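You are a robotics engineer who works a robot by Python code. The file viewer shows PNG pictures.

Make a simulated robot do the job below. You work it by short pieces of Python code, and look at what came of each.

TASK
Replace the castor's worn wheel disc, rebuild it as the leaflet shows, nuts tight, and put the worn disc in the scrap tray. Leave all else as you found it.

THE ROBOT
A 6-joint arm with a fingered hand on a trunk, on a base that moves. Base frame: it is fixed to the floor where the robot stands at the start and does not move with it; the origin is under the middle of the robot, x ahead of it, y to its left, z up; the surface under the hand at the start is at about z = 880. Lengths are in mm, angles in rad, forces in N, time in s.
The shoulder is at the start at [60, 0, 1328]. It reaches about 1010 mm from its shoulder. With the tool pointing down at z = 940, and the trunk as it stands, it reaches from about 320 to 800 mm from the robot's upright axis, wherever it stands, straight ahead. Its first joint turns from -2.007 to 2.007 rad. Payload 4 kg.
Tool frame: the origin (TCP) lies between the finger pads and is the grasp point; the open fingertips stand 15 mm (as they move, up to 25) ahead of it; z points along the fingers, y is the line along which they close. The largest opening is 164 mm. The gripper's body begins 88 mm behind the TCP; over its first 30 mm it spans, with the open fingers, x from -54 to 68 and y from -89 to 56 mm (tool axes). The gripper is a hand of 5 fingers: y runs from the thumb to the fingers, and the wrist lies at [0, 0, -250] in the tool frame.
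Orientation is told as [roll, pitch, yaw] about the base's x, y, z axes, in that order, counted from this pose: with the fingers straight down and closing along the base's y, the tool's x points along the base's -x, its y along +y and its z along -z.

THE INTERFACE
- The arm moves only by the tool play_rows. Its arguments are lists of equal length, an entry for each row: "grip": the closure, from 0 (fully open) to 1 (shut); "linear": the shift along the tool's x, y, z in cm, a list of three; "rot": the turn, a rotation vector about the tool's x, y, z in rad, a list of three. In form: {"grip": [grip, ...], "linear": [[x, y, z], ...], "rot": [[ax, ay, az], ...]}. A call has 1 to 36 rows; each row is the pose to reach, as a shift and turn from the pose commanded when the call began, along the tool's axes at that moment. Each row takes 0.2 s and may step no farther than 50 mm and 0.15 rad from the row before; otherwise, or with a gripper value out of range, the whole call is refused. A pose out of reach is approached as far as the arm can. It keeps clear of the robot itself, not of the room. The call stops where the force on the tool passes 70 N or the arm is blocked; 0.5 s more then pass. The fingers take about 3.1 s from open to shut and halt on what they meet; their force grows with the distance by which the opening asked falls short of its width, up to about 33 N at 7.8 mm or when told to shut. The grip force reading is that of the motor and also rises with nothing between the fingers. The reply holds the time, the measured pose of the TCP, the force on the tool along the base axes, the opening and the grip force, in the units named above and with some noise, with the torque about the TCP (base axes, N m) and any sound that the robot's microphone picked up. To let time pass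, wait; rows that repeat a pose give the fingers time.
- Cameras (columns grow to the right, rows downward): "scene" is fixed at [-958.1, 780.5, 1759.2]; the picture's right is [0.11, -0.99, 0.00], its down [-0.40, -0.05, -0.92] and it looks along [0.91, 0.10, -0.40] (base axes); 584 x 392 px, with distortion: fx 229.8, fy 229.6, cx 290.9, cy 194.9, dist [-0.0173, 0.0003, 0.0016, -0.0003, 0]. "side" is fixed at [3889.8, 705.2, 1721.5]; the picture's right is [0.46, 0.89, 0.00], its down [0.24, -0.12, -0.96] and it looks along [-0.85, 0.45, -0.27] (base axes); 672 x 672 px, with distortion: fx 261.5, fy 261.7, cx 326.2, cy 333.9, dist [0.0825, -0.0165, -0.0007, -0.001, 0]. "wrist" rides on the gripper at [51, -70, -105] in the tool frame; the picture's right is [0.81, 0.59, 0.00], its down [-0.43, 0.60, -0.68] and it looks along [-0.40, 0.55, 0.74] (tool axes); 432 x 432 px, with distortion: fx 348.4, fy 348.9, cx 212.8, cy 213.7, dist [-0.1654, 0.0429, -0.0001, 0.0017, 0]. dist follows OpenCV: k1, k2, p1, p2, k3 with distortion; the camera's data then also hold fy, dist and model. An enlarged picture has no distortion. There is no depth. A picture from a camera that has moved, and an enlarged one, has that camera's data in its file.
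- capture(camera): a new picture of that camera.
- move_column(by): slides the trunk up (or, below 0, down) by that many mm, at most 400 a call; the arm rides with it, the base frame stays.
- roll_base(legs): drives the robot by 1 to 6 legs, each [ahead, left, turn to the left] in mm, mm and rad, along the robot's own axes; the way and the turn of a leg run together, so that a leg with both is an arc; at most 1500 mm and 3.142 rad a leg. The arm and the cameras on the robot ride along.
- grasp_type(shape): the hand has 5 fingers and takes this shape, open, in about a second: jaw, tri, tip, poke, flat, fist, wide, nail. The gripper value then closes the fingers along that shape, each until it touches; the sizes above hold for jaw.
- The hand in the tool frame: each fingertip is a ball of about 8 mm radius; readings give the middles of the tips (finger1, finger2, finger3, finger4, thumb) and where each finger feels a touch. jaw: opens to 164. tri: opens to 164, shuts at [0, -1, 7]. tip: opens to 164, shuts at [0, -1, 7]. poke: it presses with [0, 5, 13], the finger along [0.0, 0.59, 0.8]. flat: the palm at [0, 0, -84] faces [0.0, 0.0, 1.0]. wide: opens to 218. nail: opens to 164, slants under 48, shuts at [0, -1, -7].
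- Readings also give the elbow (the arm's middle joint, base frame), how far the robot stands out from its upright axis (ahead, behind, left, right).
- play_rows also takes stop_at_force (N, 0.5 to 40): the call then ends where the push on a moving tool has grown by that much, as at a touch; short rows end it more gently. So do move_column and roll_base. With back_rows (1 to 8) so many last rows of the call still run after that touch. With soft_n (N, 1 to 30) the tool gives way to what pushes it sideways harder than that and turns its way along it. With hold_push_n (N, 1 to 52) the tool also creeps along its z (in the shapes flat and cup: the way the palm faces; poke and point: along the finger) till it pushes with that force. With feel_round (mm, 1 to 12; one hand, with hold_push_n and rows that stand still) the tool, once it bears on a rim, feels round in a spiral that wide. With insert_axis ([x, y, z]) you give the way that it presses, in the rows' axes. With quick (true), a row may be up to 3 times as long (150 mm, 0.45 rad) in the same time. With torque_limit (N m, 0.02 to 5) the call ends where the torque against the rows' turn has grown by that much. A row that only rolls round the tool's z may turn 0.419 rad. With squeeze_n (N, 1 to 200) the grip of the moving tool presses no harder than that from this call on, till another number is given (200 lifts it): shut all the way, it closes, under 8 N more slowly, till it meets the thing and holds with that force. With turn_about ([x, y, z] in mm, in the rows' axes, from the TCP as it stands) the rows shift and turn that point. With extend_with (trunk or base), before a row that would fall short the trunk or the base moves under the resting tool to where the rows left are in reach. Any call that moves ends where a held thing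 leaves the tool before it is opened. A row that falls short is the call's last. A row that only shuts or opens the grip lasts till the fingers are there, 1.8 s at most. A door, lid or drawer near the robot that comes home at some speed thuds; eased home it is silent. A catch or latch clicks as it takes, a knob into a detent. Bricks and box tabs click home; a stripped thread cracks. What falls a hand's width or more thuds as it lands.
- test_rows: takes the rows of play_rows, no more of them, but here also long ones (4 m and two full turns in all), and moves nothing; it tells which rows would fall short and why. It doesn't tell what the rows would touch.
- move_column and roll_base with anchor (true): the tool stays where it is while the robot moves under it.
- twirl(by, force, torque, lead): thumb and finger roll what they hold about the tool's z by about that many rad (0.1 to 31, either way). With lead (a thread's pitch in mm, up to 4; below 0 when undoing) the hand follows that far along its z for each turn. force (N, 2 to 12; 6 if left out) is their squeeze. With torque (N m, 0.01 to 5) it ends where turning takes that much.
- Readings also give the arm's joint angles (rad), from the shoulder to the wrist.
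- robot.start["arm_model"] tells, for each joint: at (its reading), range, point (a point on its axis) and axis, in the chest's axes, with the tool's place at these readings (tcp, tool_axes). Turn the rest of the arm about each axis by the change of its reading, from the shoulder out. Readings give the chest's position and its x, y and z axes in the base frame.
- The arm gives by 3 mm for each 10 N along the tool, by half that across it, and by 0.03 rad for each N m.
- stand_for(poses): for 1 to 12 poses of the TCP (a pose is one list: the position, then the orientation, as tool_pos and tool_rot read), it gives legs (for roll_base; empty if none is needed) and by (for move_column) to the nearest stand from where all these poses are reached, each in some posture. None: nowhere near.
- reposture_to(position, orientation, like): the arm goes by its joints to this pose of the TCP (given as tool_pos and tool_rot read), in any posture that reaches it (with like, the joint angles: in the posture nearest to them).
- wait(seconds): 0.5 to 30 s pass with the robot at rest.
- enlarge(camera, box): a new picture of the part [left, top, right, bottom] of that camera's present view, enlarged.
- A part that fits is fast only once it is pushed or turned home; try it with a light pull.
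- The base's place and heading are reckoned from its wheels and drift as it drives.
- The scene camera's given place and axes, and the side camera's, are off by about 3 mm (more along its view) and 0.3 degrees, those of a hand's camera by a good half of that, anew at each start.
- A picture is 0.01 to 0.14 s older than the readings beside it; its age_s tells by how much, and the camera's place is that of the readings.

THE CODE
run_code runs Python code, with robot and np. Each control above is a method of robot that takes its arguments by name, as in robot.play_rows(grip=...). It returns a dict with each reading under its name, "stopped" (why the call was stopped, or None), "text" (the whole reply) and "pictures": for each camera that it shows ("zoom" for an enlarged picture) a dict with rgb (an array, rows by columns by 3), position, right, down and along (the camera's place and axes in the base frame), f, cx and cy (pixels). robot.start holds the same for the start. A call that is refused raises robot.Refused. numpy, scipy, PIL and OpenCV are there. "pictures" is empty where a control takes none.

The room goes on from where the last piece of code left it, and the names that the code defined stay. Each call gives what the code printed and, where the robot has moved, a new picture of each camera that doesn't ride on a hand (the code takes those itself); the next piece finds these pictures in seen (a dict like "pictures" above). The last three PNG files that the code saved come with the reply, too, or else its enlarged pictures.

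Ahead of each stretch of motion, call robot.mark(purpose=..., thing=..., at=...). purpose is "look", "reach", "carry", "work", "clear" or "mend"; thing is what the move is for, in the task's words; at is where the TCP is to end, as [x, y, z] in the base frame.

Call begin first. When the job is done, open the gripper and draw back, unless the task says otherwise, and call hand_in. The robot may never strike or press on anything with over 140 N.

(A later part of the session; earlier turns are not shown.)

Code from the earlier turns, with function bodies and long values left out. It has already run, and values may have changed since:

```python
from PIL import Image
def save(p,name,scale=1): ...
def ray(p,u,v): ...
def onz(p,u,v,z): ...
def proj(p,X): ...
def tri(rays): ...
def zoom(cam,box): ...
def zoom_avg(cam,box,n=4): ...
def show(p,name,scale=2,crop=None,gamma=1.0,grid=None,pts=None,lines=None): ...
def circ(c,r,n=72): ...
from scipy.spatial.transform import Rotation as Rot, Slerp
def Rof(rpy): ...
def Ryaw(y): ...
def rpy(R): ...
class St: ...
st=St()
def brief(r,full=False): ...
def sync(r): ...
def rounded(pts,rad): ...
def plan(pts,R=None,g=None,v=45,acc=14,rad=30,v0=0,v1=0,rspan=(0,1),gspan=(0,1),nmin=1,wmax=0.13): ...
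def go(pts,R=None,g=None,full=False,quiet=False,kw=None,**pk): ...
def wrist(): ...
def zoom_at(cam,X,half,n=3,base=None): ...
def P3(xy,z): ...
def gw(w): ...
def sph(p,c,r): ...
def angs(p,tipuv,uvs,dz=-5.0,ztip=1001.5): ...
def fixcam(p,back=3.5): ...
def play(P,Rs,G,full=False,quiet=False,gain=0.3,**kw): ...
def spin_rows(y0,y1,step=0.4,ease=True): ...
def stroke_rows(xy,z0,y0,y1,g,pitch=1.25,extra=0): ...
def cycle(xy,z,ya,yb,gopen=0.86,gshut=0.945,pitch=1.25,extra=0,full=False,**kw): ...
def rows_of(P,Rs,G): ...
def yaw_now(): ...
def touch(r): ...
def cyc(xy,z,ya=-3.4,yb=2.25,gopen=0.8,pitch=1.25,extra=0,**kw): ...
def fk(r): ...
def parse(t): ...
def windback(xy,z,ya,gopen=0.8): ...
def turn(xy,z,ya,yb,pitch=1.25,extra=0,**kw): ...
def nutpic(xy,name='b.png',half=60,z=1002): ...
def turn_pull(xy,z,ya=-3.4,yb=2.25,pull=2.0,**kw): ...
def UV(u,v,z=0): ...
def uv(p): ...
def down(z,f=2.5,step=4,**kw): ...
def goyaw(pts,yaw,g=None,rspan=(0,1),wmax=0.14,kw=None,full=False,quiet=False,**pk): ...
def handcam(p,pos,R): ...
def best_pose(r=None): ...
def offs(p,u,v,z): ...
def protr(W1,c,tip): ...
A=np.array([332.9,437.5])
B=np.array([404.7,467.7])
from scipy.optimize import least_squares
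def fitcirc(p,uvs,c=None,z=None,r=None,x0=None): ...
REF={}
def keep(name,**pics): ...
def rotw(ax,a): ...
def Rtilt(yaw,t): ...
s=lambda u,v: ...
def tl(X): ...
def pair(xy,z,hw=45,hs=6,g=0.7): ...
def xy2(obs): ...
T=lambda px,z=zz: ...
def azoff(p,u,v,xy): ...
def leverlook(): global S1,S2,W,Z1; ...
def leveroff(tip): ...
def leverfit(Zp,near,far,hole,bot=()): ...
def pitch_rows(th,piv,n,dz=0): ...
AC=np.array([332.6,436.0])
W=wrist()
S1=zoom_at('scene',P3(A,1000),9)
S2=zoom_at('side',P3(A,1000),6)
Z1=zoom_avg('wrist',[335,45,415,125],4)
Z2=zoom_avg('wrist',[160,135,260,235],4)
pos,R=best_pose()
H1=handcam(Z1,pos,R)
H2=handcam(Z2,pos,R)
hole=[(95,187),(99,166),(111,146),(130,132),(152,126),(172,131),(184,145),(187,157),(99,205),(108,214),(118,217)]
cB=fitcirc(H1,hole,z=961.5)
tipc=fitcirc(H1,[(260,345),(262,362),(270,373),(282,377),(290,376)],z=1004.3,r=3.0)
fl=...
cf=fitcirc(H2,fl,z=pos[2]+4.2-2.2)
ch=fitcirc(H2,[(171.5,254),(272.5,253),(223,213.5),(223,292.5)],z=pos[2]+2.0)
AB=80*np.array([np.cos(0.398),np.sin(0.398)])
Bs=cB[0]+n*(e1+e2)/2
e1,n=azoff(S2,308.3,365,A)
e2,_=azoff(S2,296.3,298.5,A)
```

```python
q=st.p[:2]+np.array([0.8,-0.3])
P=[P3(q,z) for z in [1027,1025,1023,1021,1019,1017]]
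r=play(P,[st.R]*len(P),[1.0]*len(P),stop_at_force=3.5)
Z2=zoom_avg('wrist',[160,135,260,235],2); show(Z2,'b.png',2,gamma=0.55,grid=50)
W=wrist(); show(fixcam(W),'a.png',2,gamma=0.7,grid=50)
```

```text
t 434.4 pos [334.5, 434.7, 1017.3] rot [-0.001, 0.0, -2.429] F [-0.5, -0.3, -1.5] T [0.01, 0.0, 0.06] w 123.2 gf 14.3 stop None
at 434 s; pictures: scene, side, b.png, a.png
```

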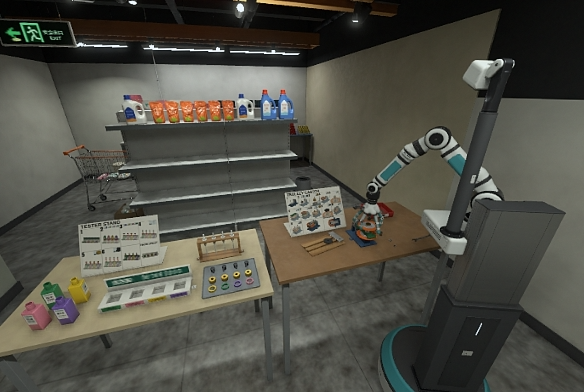

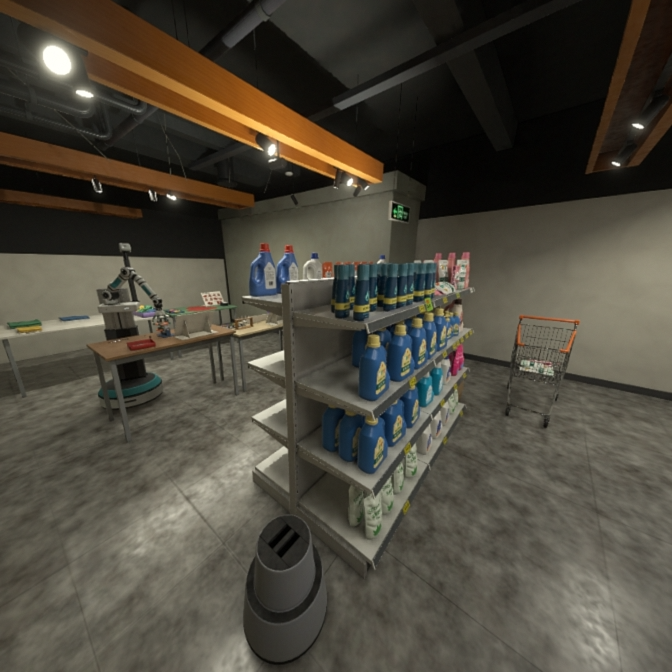

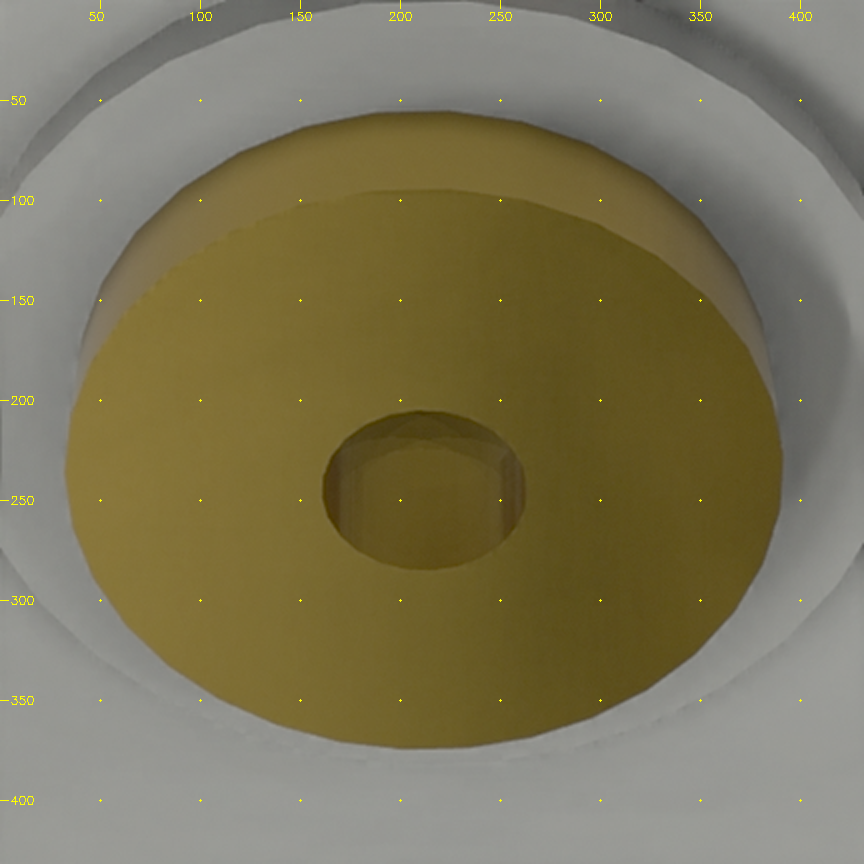

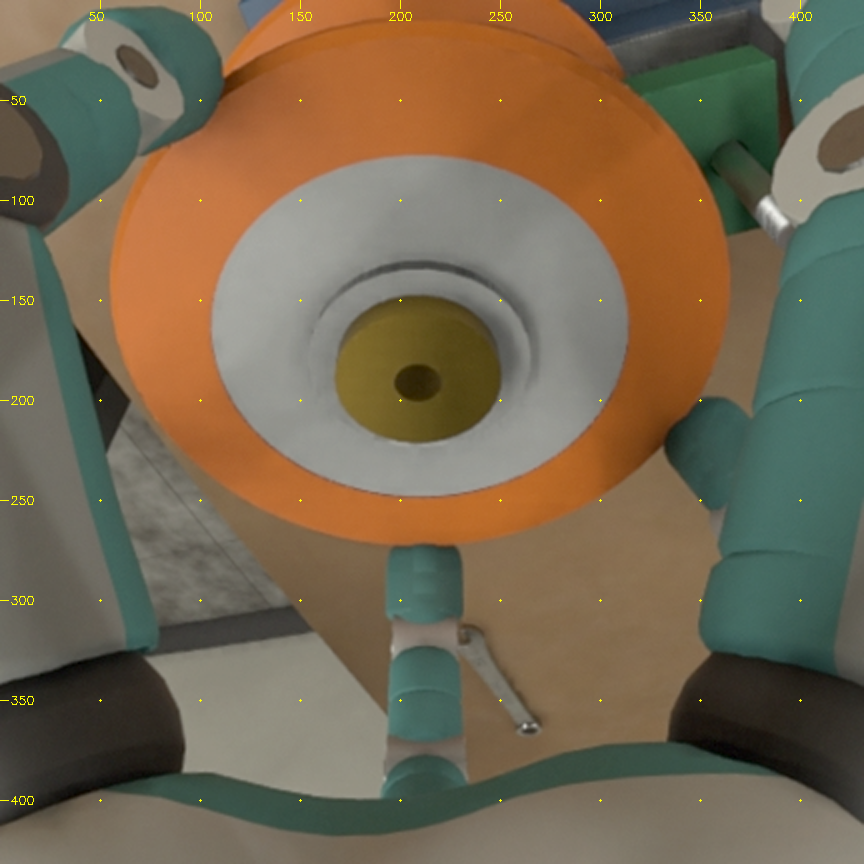

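```python
q=st.p[:2]+np.array([-0.7,0.8])
P=[P3(q,z) for z in [1014,1010,1005,1000,995,990,986,983,980.5,978.5,977]]
r=play(P,[st.R]*len(P),[1.0]*len(P),stop_at_force=4.5,full=True)
W=wrist(); show(fixcam(W),'a.png',2,gamma=0.7,grid=50)
S1=zoom_at('scene',P3(A,975),9); show(S1,'b.png',2,gamma=0.7,grid=50)
S2=zoom_at('side',P3(A,975),6); show(S2,'c.png',2,gamma=0.7,grid=50,crop=[150,150,500,500])
```

```text
t: 437.2
tool_pos: [333.3, 435.5, 981.7]
tool_rot: [-0.001, 0.0, -2.427]
ft_force: [-0.2, 0.2, -0.1]
ft_torque: [-0.04, 0.05, -0.01]
width: 123.4
grasp_force: 13.6
shape: tri
fingertips: [[88.4, -29.4, 4.6], [37.7, 52.6, 5.7], [-38.9, 53.2, 7.0], [-94.1, -30.1, 4.3], [0.8, -68.3, 6.7]]
touch: [-, [35.2, 48.7, 5.9], [-35.8, 47.8, 7.3], -, [-0.5, -63.6, 6.4]]
joint angles: [-1.009, 0.75, 0.0, 1.848, 0.003, 0.541, 1.864]
elbow: [205.9, 226.7, 1558.1]
joints allow a turn about the tool's z of: [1.047, -4.887]
trunk travel left (down, up): [-856.0, 134.0]
robot x, y, heading: [2.8, -1.3, 0.004]
stands out: [422.0, 308.0, 553.0, 308.0]
chest position: [0.5, 3.2, 1328.5]
chest axes: [[1.0, 0.0, -0.0008], [0.0, 1.0, -0.0027], [0.0008, 0.0027, 1.0]]
stopped in row 11: the force on the tool changed by as much as was asked; the commanded pose now lies on the row's line, as far along as the tool got
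at 437 s; pictures: scene, side, a.png, b.png, c.png
```

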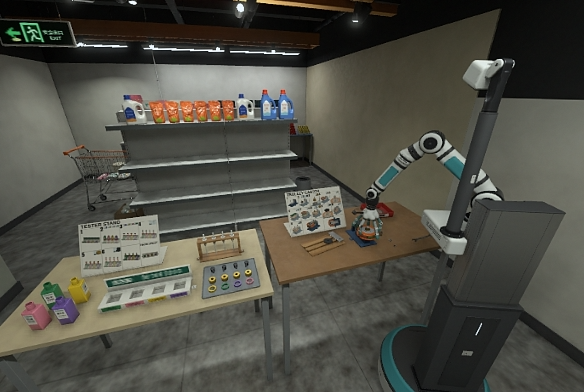

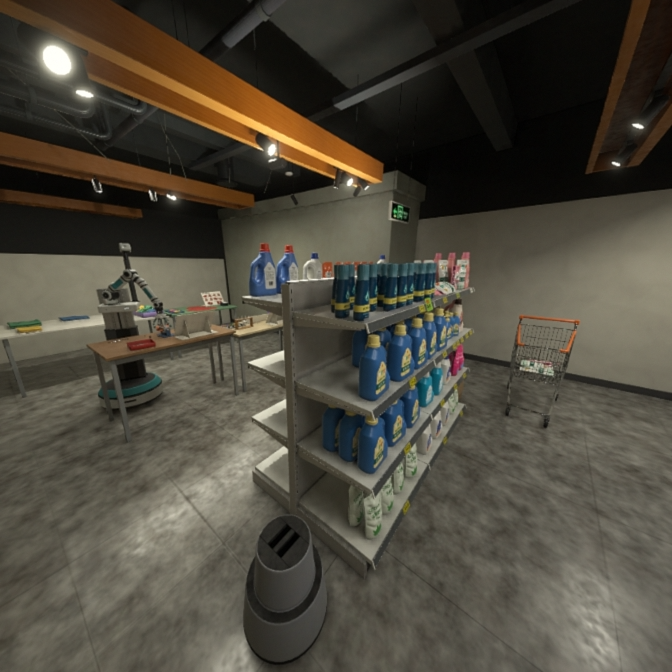

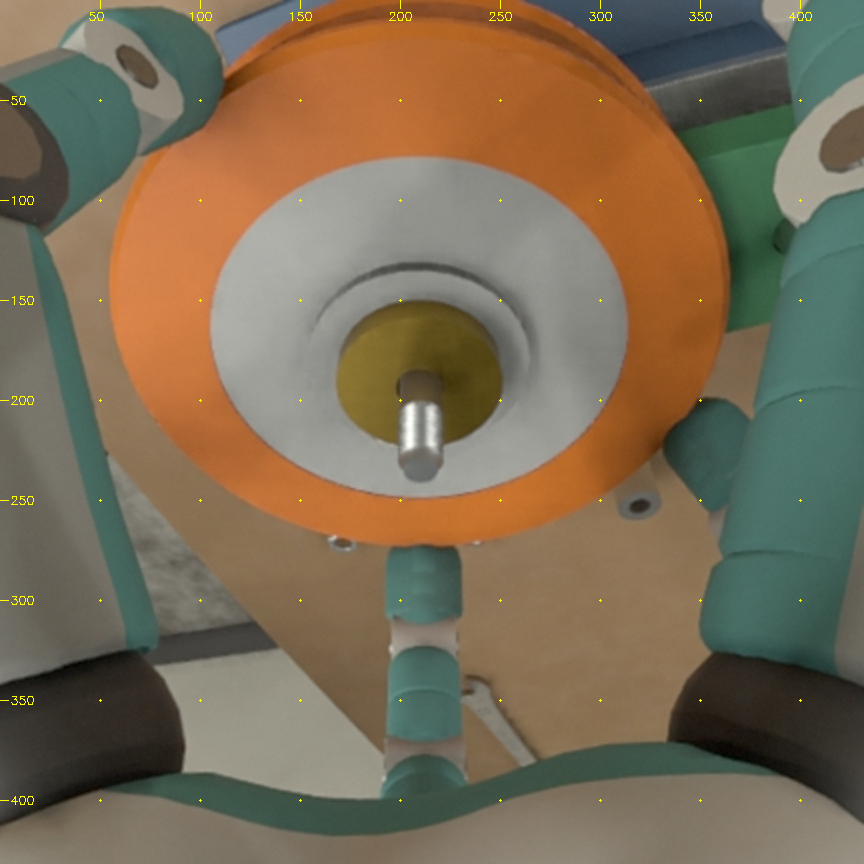

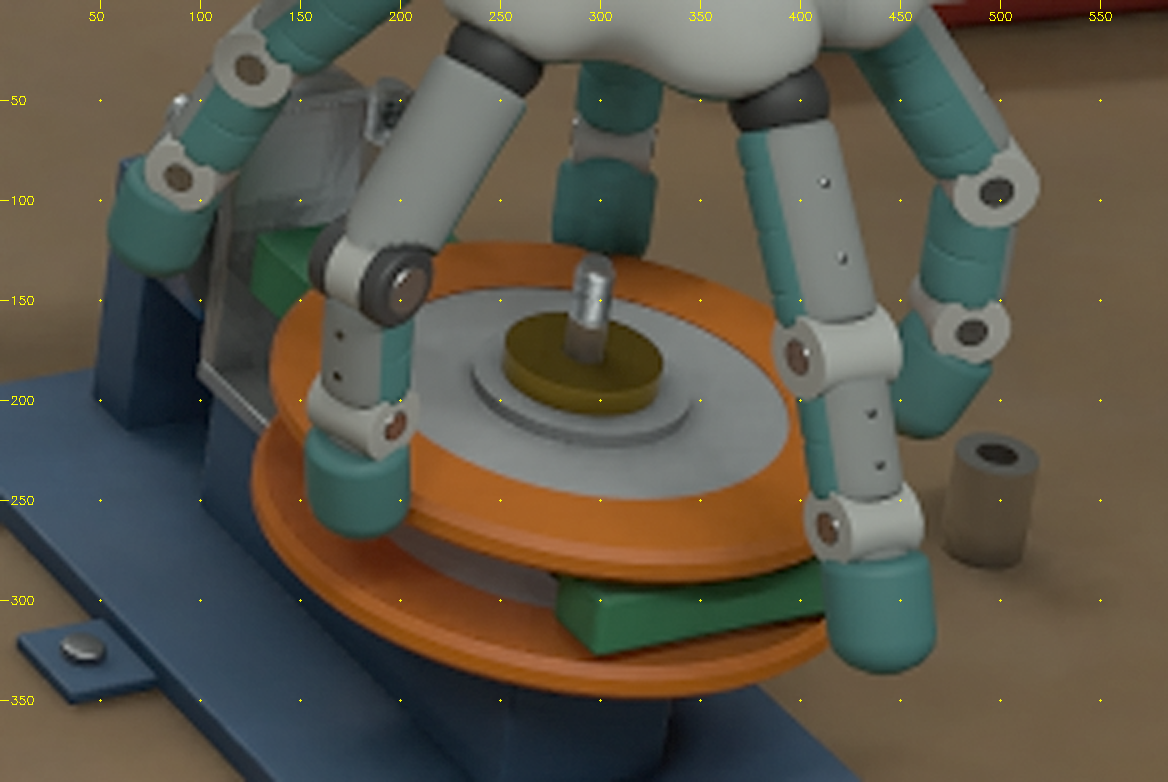

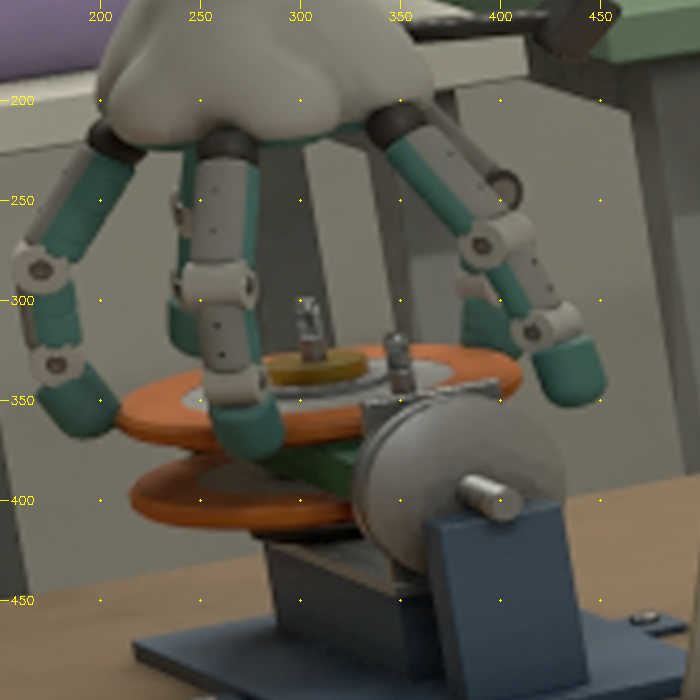

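```python
robot.mark(purpose='clear',thing='upper wheel disc',at=P3(st.p,1048).tolist())
r=play([st.p.copy()]*2,[st.R]*2,[gw(138)]*2,gain=0)
W0=wrist()
SL=REF['sleeve_rest_open']['cmd'][:2]
robot.mark(purpose='reach',thing='upper grey sleeve',at=P3(SL,907).tolist())
P,Rs,G=plan([P3(st.p,1050),P3(SL,1045),P3(SL,934)],Ryaw(-3.053),gw(32),v=26,acc=9,rad=30,rspan=(0.3,0.8))
G=[gw(138) if p_[2]<1015 and k<len(P)/2 else gw(32) for k,p_ in enumerate(P)]
r=play(P,Rs,G,full=True)
W=wrist(); show(fixcam(W),'a.png',2,gamma=0.7,grid=50,pts=[P3(SL,903.3)])
ims=[np.asarray(W0['rgb'])]+[np.asarray(REF[k]['w']['rgb']) for k in ['sleeve_seated','sleeve_up']]
Image.fromarray(np.hstack(ims)).save('b.png')
for k in ['sleeve_seated','sleeve_up','sleeve_rest','sleeve_rest_open']: print(k,REF[k]['cmd'].round(1),REF[k]['read']['tool_pos'],REF[k]['read']['tool_rot'],list(REF[k].keys()))
S1=zoom_at('scene',P3(0.5*A+0.5*B,965),11); show(S1,'c.png',2,gamma=0.7)
```

```text
t 438.9 pos [333.2, 435.4, 981.6] rot [-0.001, 0.0, -2.427] F [0.3, 0.2, 0.1] T [-0.03, -0.02, -0.02] w 137.8 gf 0.1 stop None
t: 442.4
tool_pos: [429.1, 318.3, 930.6]
tool_rot: [-0.003, -0.002, -3.054]
ft_force: [0.8, -0.1, 0.6]
ft_torque: [0.02, 0.0, 0.0]
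width: 33.5
grasp_force: 0.1
shape: tri
fingertips: [[109.0, -35.6, -6.1], [13.9, 19.8, 5.8], [-13.7, 19.5, 7.1], [-112.4, -36.4, -11.0], [0.3, -24.4, 6.3]]
joint angles: [-0.707, 0.831, 0.0, 1.899, 0.012, 0.41, 2.18]
elbow: [277.5, 186.8, 1537.0]
joints allow a turn about the tool's z of: [0.698, -5.236]
trunk travel left (down, up): [-856.0, 134.0]
robot x, y, heading: [2.8, -1.3, 0.004]
stands out: [548.0, 308.0, 418.0, 308.0]
chest position: [1.9, 2.5, 1327.1]
chest axes: [[1.0, 0.0, -0.0013], [0.0, 1.0, -0.0023], [0.0013, 0.0023, 1.0]]
sleeve_seated [405.1 467.5 993.5] [405.2, 469.0, 993.3] [-0.001, -0.002, -3.053] ['cmd', 'R', 'read', 'pos', 'c', 'w']
sleeve_up [ 405.1  467.5 1043.5] [404.7, 467.7, 1042.2] [-0.001, -0.002, -3.053] ['cmd', 'R', 'read', 'pos', 'c', 'w']
sleeve_rest [430.3 317.6 906.9] [431.8, 318.6, 906.9] [-0.001, -0.002, -3.053] ['cmd', 'R', 'read', 'pos', 'w']
sleeve_rest_open [430.3 317.6 906.9] [431.6, 318.4, 906.6] [-0.001, -0.002, -3.053] ['cmd', 'R', 'read', 'pos', 'w']
at 442 s; pictures: scene, side, a.png, b.png, c.png
```

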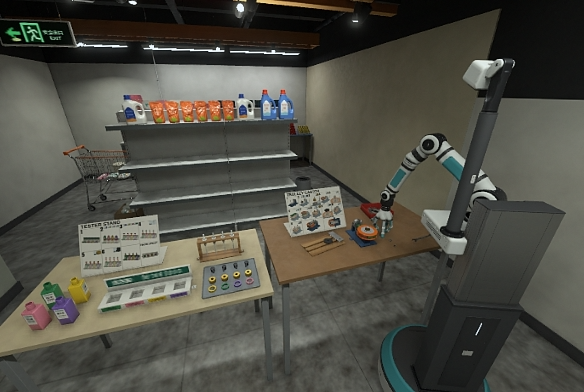

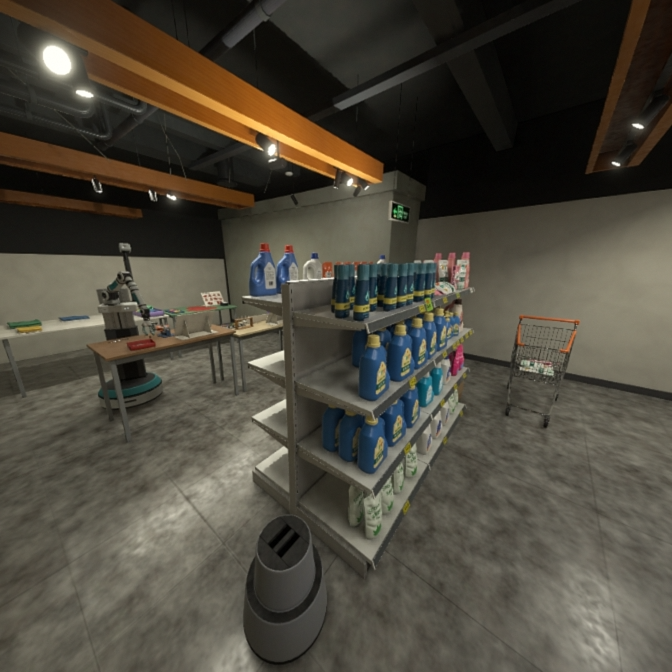

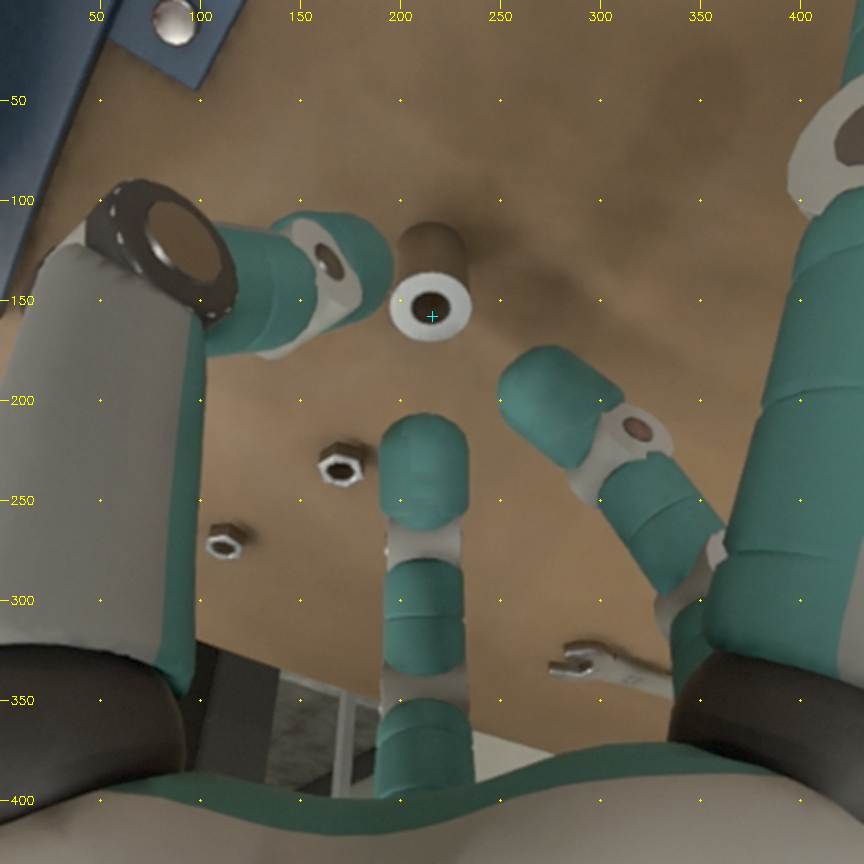

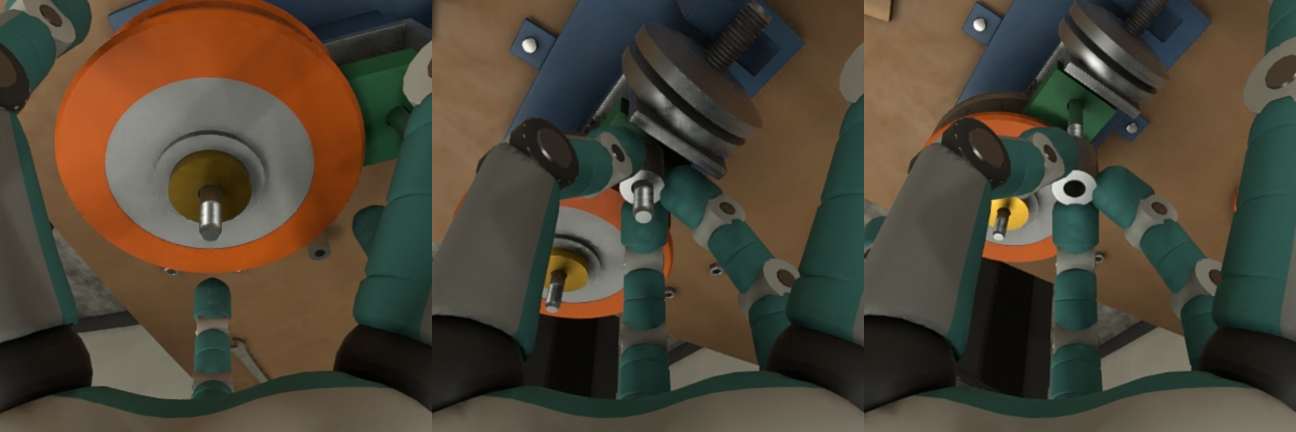

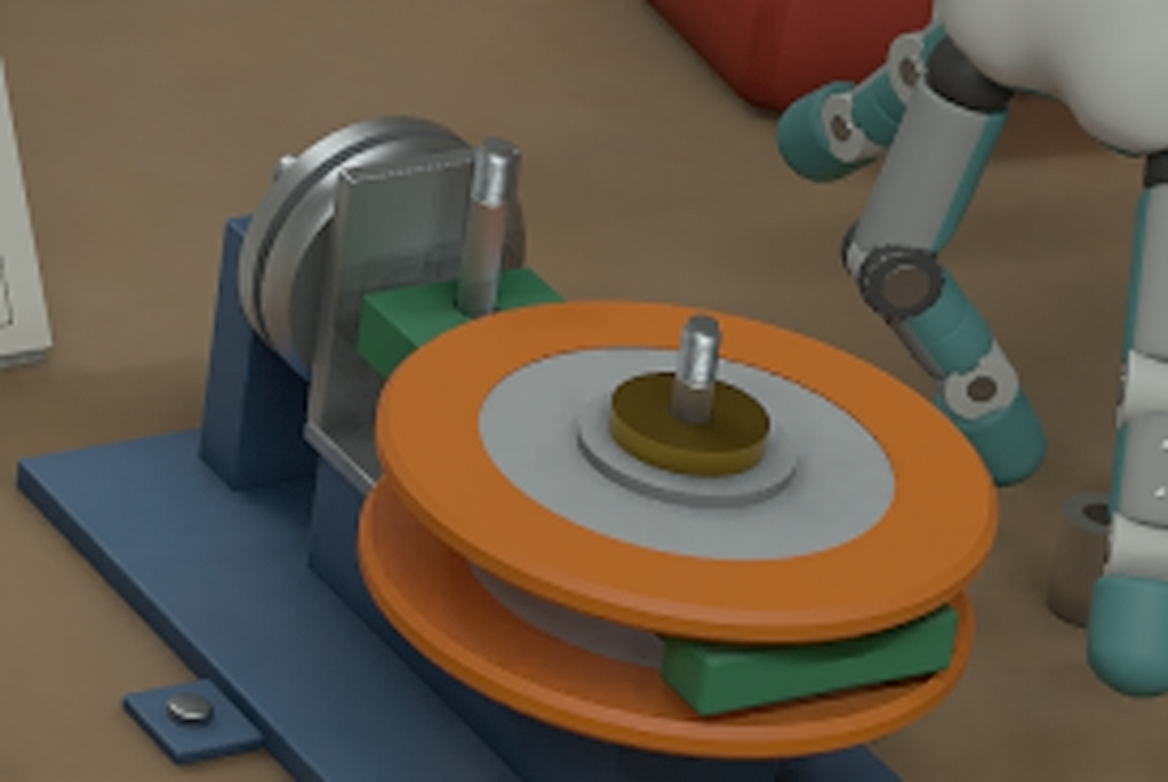

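```python
o=offs(W,215.3,153,903.3); print(o,st.p)
q=st.p[:2]+0.7*o
r=go([P3(q,922),P3(q,909)],None,gw(30),v=12,acc=5,rad=8)
r=play([st.p.copy()]*2,[st.R]*2,[1.0]*2,squeeze_n=12,full=True)
W=wrist(); show(fixcam(W),'a.png',2,gamma=0.7,grid=50)
show(REF['sleeve_up']['w'],'b.png',2,gamma=0.7,grid=50)
```

```text
[1.72 0.82] [429.92209687 317.83111358 932.98      ]
t 443.8 pos [433.6, 318.1, 908.1] rot [-0.003, -0.002, -3.054] F [-0.4, 0.4, -0.6] T [0.02, -0.02, 0.01] w 30.5 gf 0.1 stop None
t: 445.3
tool_pos: [433.5, 317.8, 908.1]
tool_rot: [-0.003, -0.002, -3.054]
ft_force: [0.1, 0.4, 0.3]
mean force: [-0.02, 0.04, 0.09]
ft_torque: [0.02, 0.02, 0.0]
width: 11.1
grasp_force: 8.0
shape: tri
fingertips: [[104.4, -32.9, -3.4], [9.0, 12.2, 5.7], [-8.9, 12.7, 7.1], [-104.7, -33.8, -3.8], [-0.8, -12.0, 7.0]]
touch: [-, [4.6, 8.3, 6.6], [-4.7, 8.5, 7.1], -, [-0.4, -6.5, 7.8]]
joint angles: [-0.702, 0.888, 0.0, 1.868, 0.014, 0.384, 2.173]
elbow: [287.9, 191.8, 1517.9]
joints allow a turn about the tool's z of: [0.698, -5.061]
trunk travel left (down, up): [-856.0, 134.0]
robot x, y, heading: [2.8, -1.3, 0.004]
stands out: [546.0, 308.0, 418.0, 308.0]
chest position: [1.9, 2.5, 1327.1]
chest axes: [[1.0, 0.0, -0.0013], [0.0, 1.0, -0.0023], [0.0013, 0.0023, 1.0]]
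at 445 s; pictures: scene, side, a.png, b.png
```

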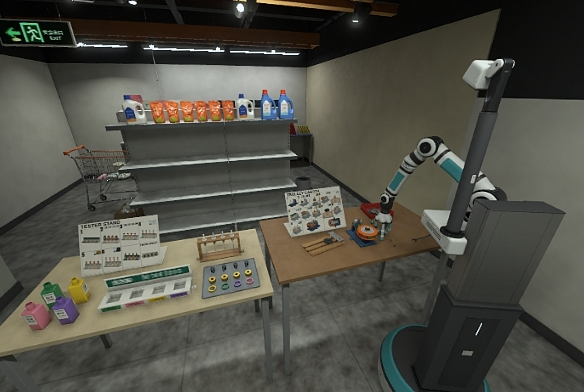

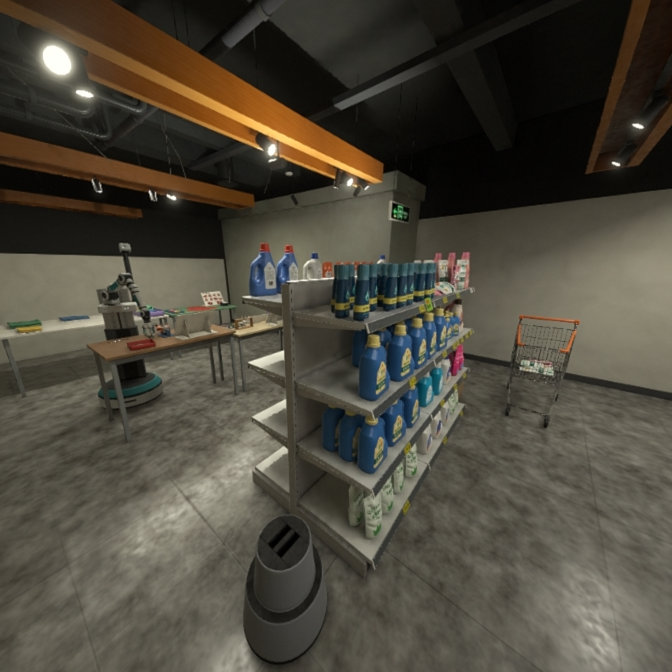

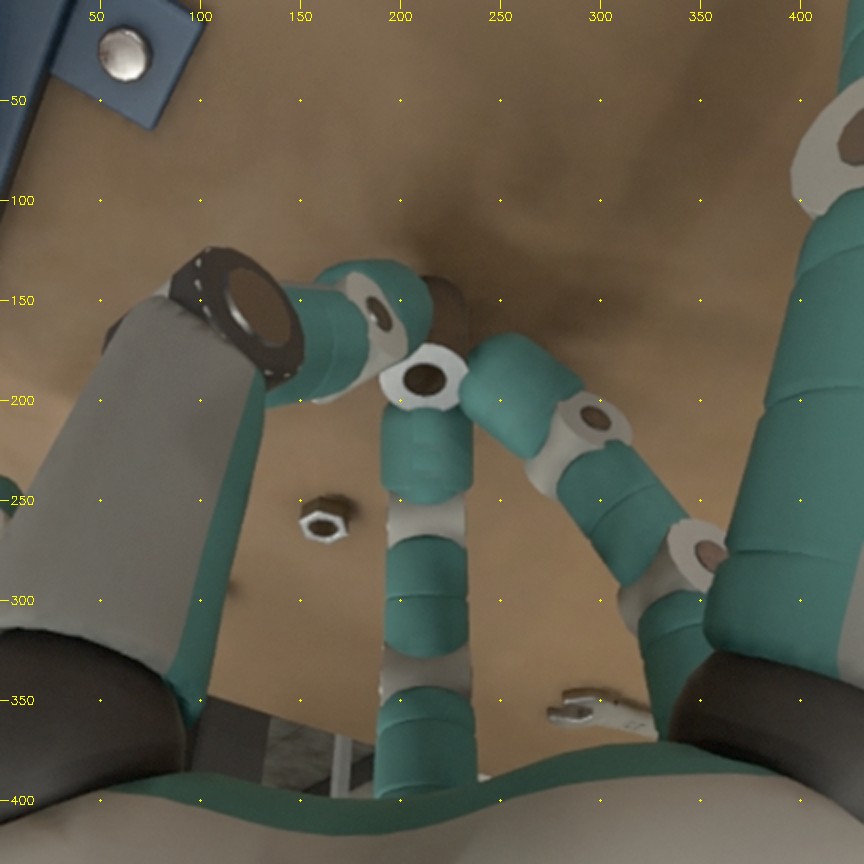

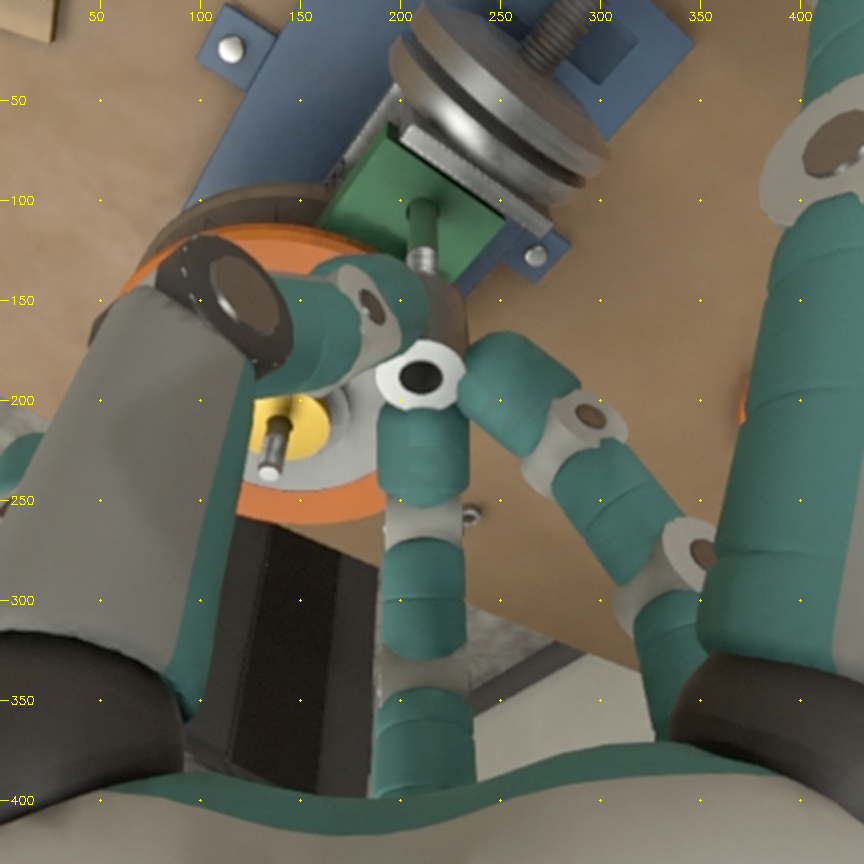

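```python
robot.mark(purpose='carry',thing='upper grey sleeve',at=[405.1,467.5,993.5])
BC=np.array([405.1,467.2])
r=go([P3(st.p,1062),P3(BC,1062),P3(BC,1039)],Ryaw(-3.053),1.0,rad=30,v=36,acc=11,full=True)
W,W1,S1,S2=pair(B,1015,55,8)
```

```text
t: 448.2
tool_pos: [405.0, 466.3, 1036.7]
tool_rot: [-0.001, -0.002, -3.056]
ft_force: [0.1, -0.6, -0.6]
ft_torque: [0.01, 0.01, 0.01]
width: 10.4
grasp_force: 8.5
shape: tri
fingertips: [[89.0, -28.8, 5.0], [7.9, 11.8, 6.6], [-8.9, 12.7, 7.1], [-88.9, -28.8, 5.1], [0.1, -12.9, 6.8]]
touch: [-, [4.2, 7.3, 6.0], [-5.0, 8.8, 6.8], -, [0.2, -6.9, 6.6]]
joint angles: [-0.93, 0.763, 0.0, 1.623, 0.003, 0.754, 2.412]
elbow: [226.0, 220.2, 1552.3]
joints allow a turn about the tool's z of: [0.524, -5.411]
trunk travel left (down, up): [-856.0, 134.0]
robot x, y, heading: [2.8, -1.3, 0.004]
stands out: [504.0, 308.0, 567.0, 308.0]
chest position: [1.7, 4.4, 1327.8]
chest axes: [[1.0, 0.0, -0.001], [0.0, 1.0, -0.0027], [0.001, 0.0027, 1.0]]
at 448 s; pictures: scene, side, a.png, b.png, c.png
```

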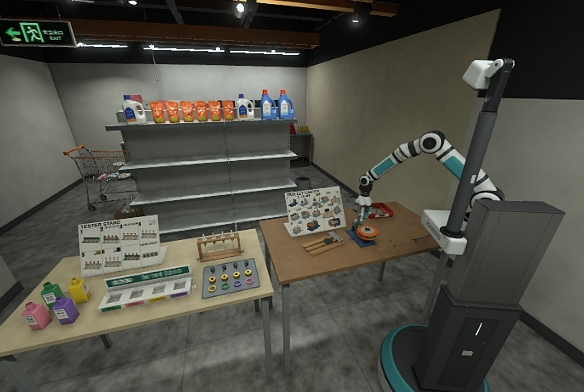

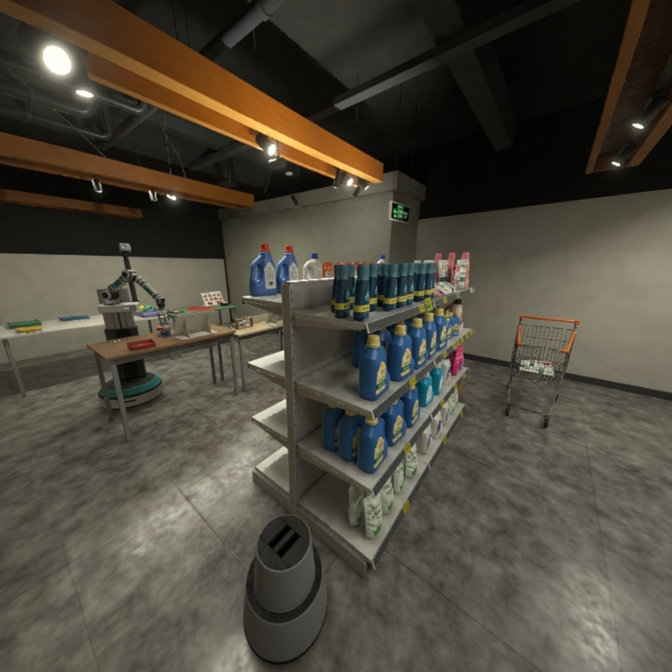

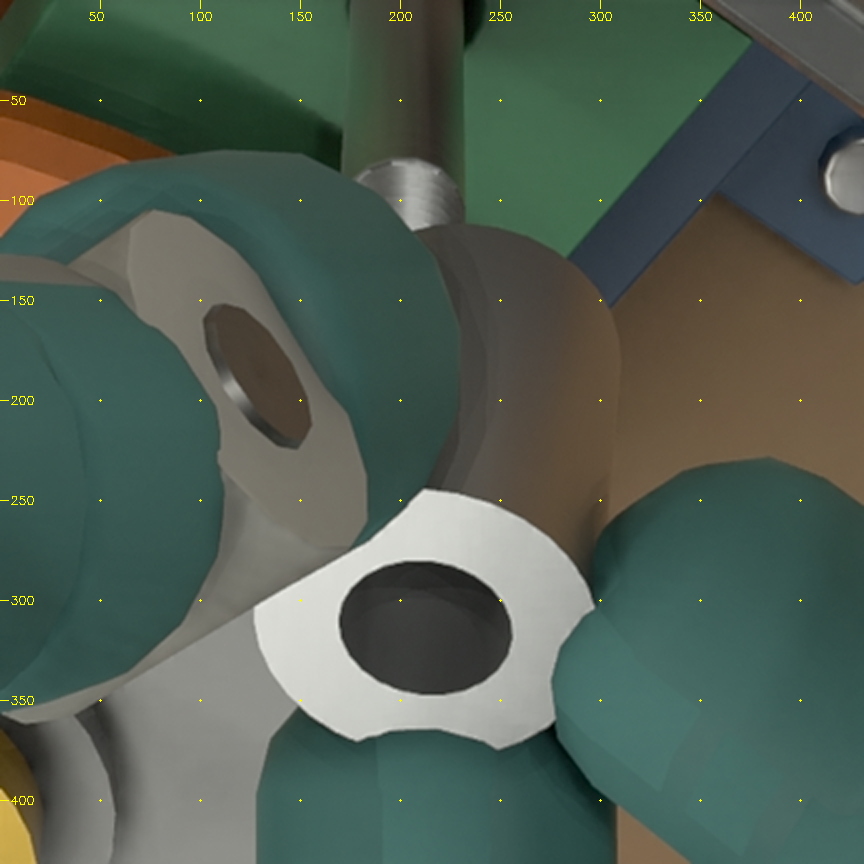

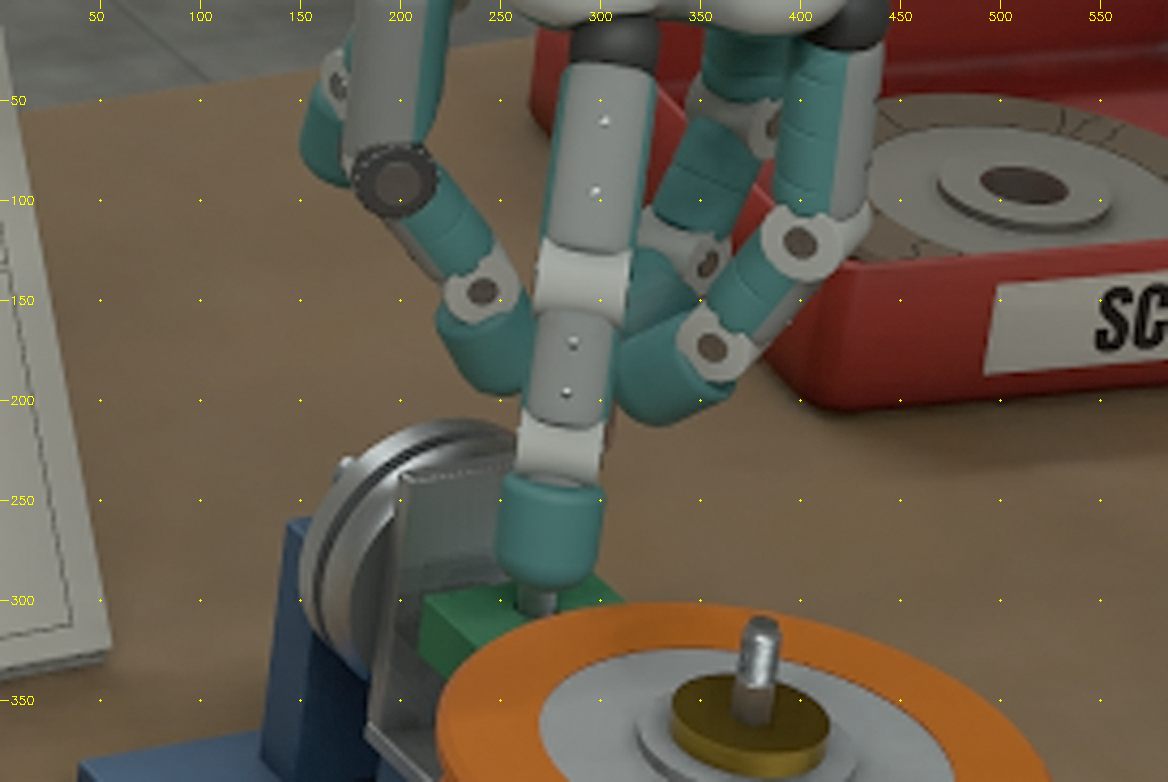

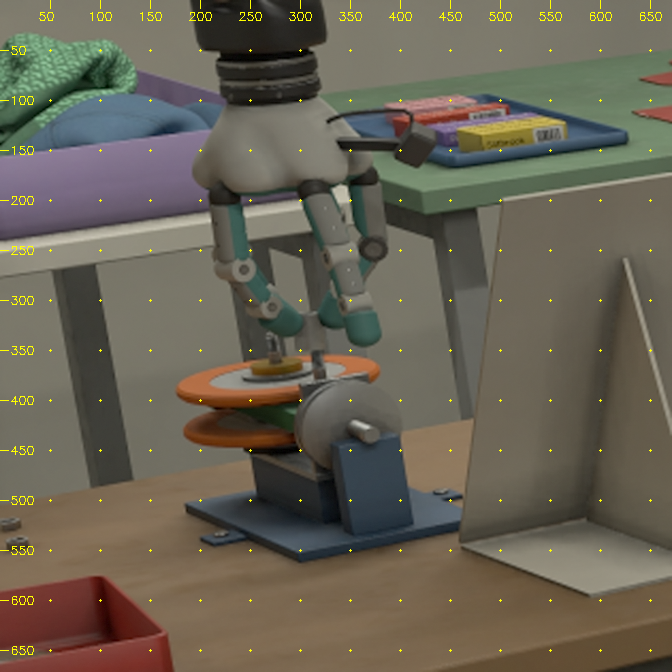

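```python
pos,R=best_pose(); H=handcam(W1,pos,R)
hole=[(169.5,311),(176,294),(191,284),(212,280.5),(235,287),(250,300),(256,317),(251,333),(236,343.5),(216,347.5),(194,342),(177,329)]
outer=[(212,244.5),(250,253),(275,271),(297,304),(127,304),(130,325),(148,351),(178,371),(250,374),(276,360)]
botarc=[(215,114),(235,112),(262,117),(284,129),(300,146),(309,168)]
side=[(310,190),(307,220),(304,250)]
def res(x):
    c=x[:3]; Rl=Rot.from_rotvec([x[3],x[4],0]).as_matrix()
    def loc(px):
        o,d=ray(H,*px); return Rl.T@(o-c),Rl.T@d
    def hit(px,dz):
        o,d=loc(px); return o+d*(dz-o[2])/d[2]
    out=[np.linalg.norm(hit(p_,0)[:2])-x[5] for p_ in hole]+[np.linalg.norm(hit(p_,0)[:2])-9.17 for p_ in outer]+[np.linalg.norm(hit(p_,-25)[:2])-9.17 for p_ in botarc]
    for p_ in side:
        o,d=loc(p_); n=np.array([-d[1],d[0]])/np.linalg.norm(d[:2]); out.append(abs(n@o[:2])-9.17)
    out.append(0.3*(x[2]-(pos[2]-2.6)))
    return out
s=least_squares(res,[pos[0],pos[1],pos[2]-3,0,0,4.7]); x=s.x; print(x.round(3),np.abs(s.fun).max(),pos)
top=x[:3]; bot=top+Rot.from_rotvec([x[3],x[4],0]).as_matrix()@np.array([0,0,-25]); print('top',top,'bot',bot)
Z1=zoom_avg('wrist',[100,60,300,260],4); show(Z1,'a.png',2,gamma=0.6,grid=50)
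show(S2,'c.png',6,gamma=0.6,grid=10,crop=[270,280,380,400])
```

```text
[ 4.04947e+02  4.66964e+02  1.03313e+03 -2.60000e-02 -9.30000e-02
  4.55500e+00] 0.28551817223044507 [ 405.79290616  466.95702308 1036.68211552]
top [ 404.947003    466.96350496 1033.13038828] bot [ 407.25608882  466.31621336 1008.24567136]
at 448 s; pictures: a.png, c.png
```

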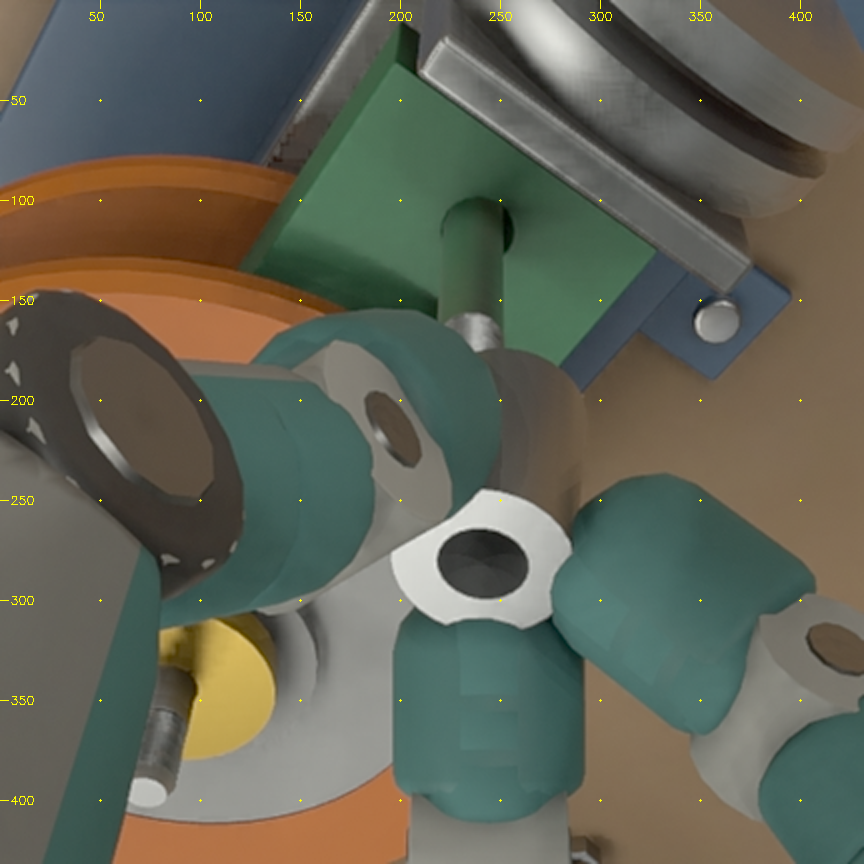

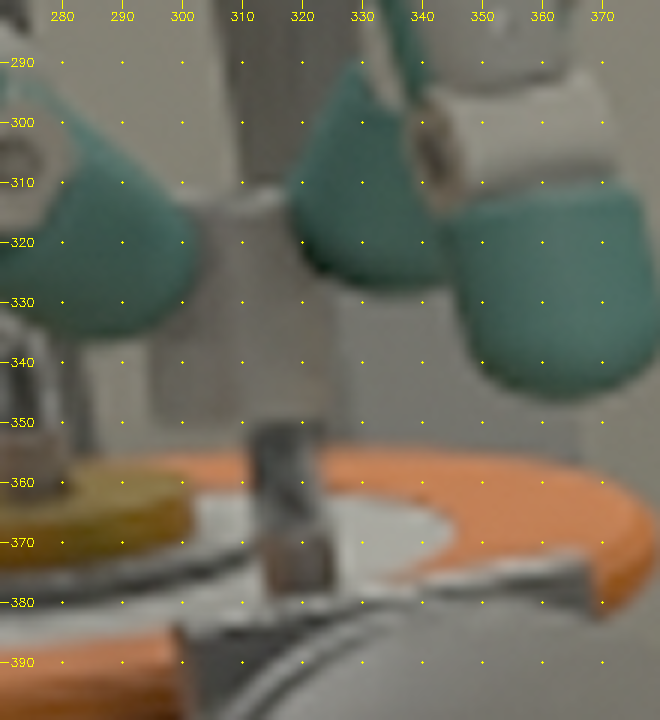

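```python
H1=handcam(Z1,pos,R)
tipA=onz(H1,73.7,395.7,1004.3); print('B from A',tipA[:2]+AB)
cB=fitcirc(H1,[(221,113),(226,103),(238,98),(250,102),(257,113),(254,124)],z=961.5); print(cB)
e1,n=azoff(H,171,85,bot[:2]); e2,_=azoff(H,232.5,85,bot[:2]); print('wrist lateral stud-bot',(e1+e2)/2,e1-e2,n); nw,ew=n,(e1+e2)/2
e1,n=azoff(S2,317.2,356,B); e2,_=azoff(S2,309.5,348,B); print('side stud-bot',e1-e2,n); ns,es=n,e1-e2
e3,_=azoff(S2,307.5,312,B); print('side stud-top',e1-e3)
print('stud-bot',np.linalg.solve(np.array([nw,ns]),[ew,es]), tipA[:2]+AB-bot[:2], cB[0]-bot[:2])
```

```text
B from A [403.49330583 467.57723815]
(array([404.22, 467.84]), 961.5, 4.86, 0.07)
wrist lateral stud-bot -3.9880377291370475 -8.017581320753969 [ 0.81455767 -0.58008258]
side stud-bot -3.7825558556611636 [ 0.07238041 -0.9973771 ]
side stud-top -1.4664142132563018
stud-bot [-2.31477514  3.62451823] [-3.76278299  1.26102479] [-3.03608882  1.52378664]
at 448 s; pictures: none, as the robot has not moved
```

```python
q=st.p[:2]+np.array([-2.7,2.2])
r=play([P3(q,1038.5),P3(q,1038)],[st.R]*2,[1.0]*2,stop_at_force=3)
W,W1,S1,S2=pair(B,1015,55,8)
show(S2,'c.png',6,gamma=0.6,grid=10,crop=[270,280,380,400])
```

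```text
t 448.7 pos [404.4, 468.8, 1037.4] rot [-0.001, -0.002, -3.056] F [-0.4, 0.0, 0.8] T [0.01, -0.01, -0.02] w 10.4 gf 8.7 stop None
at 449 s; pictures: scene, side, a.png, b.png, c.png
```

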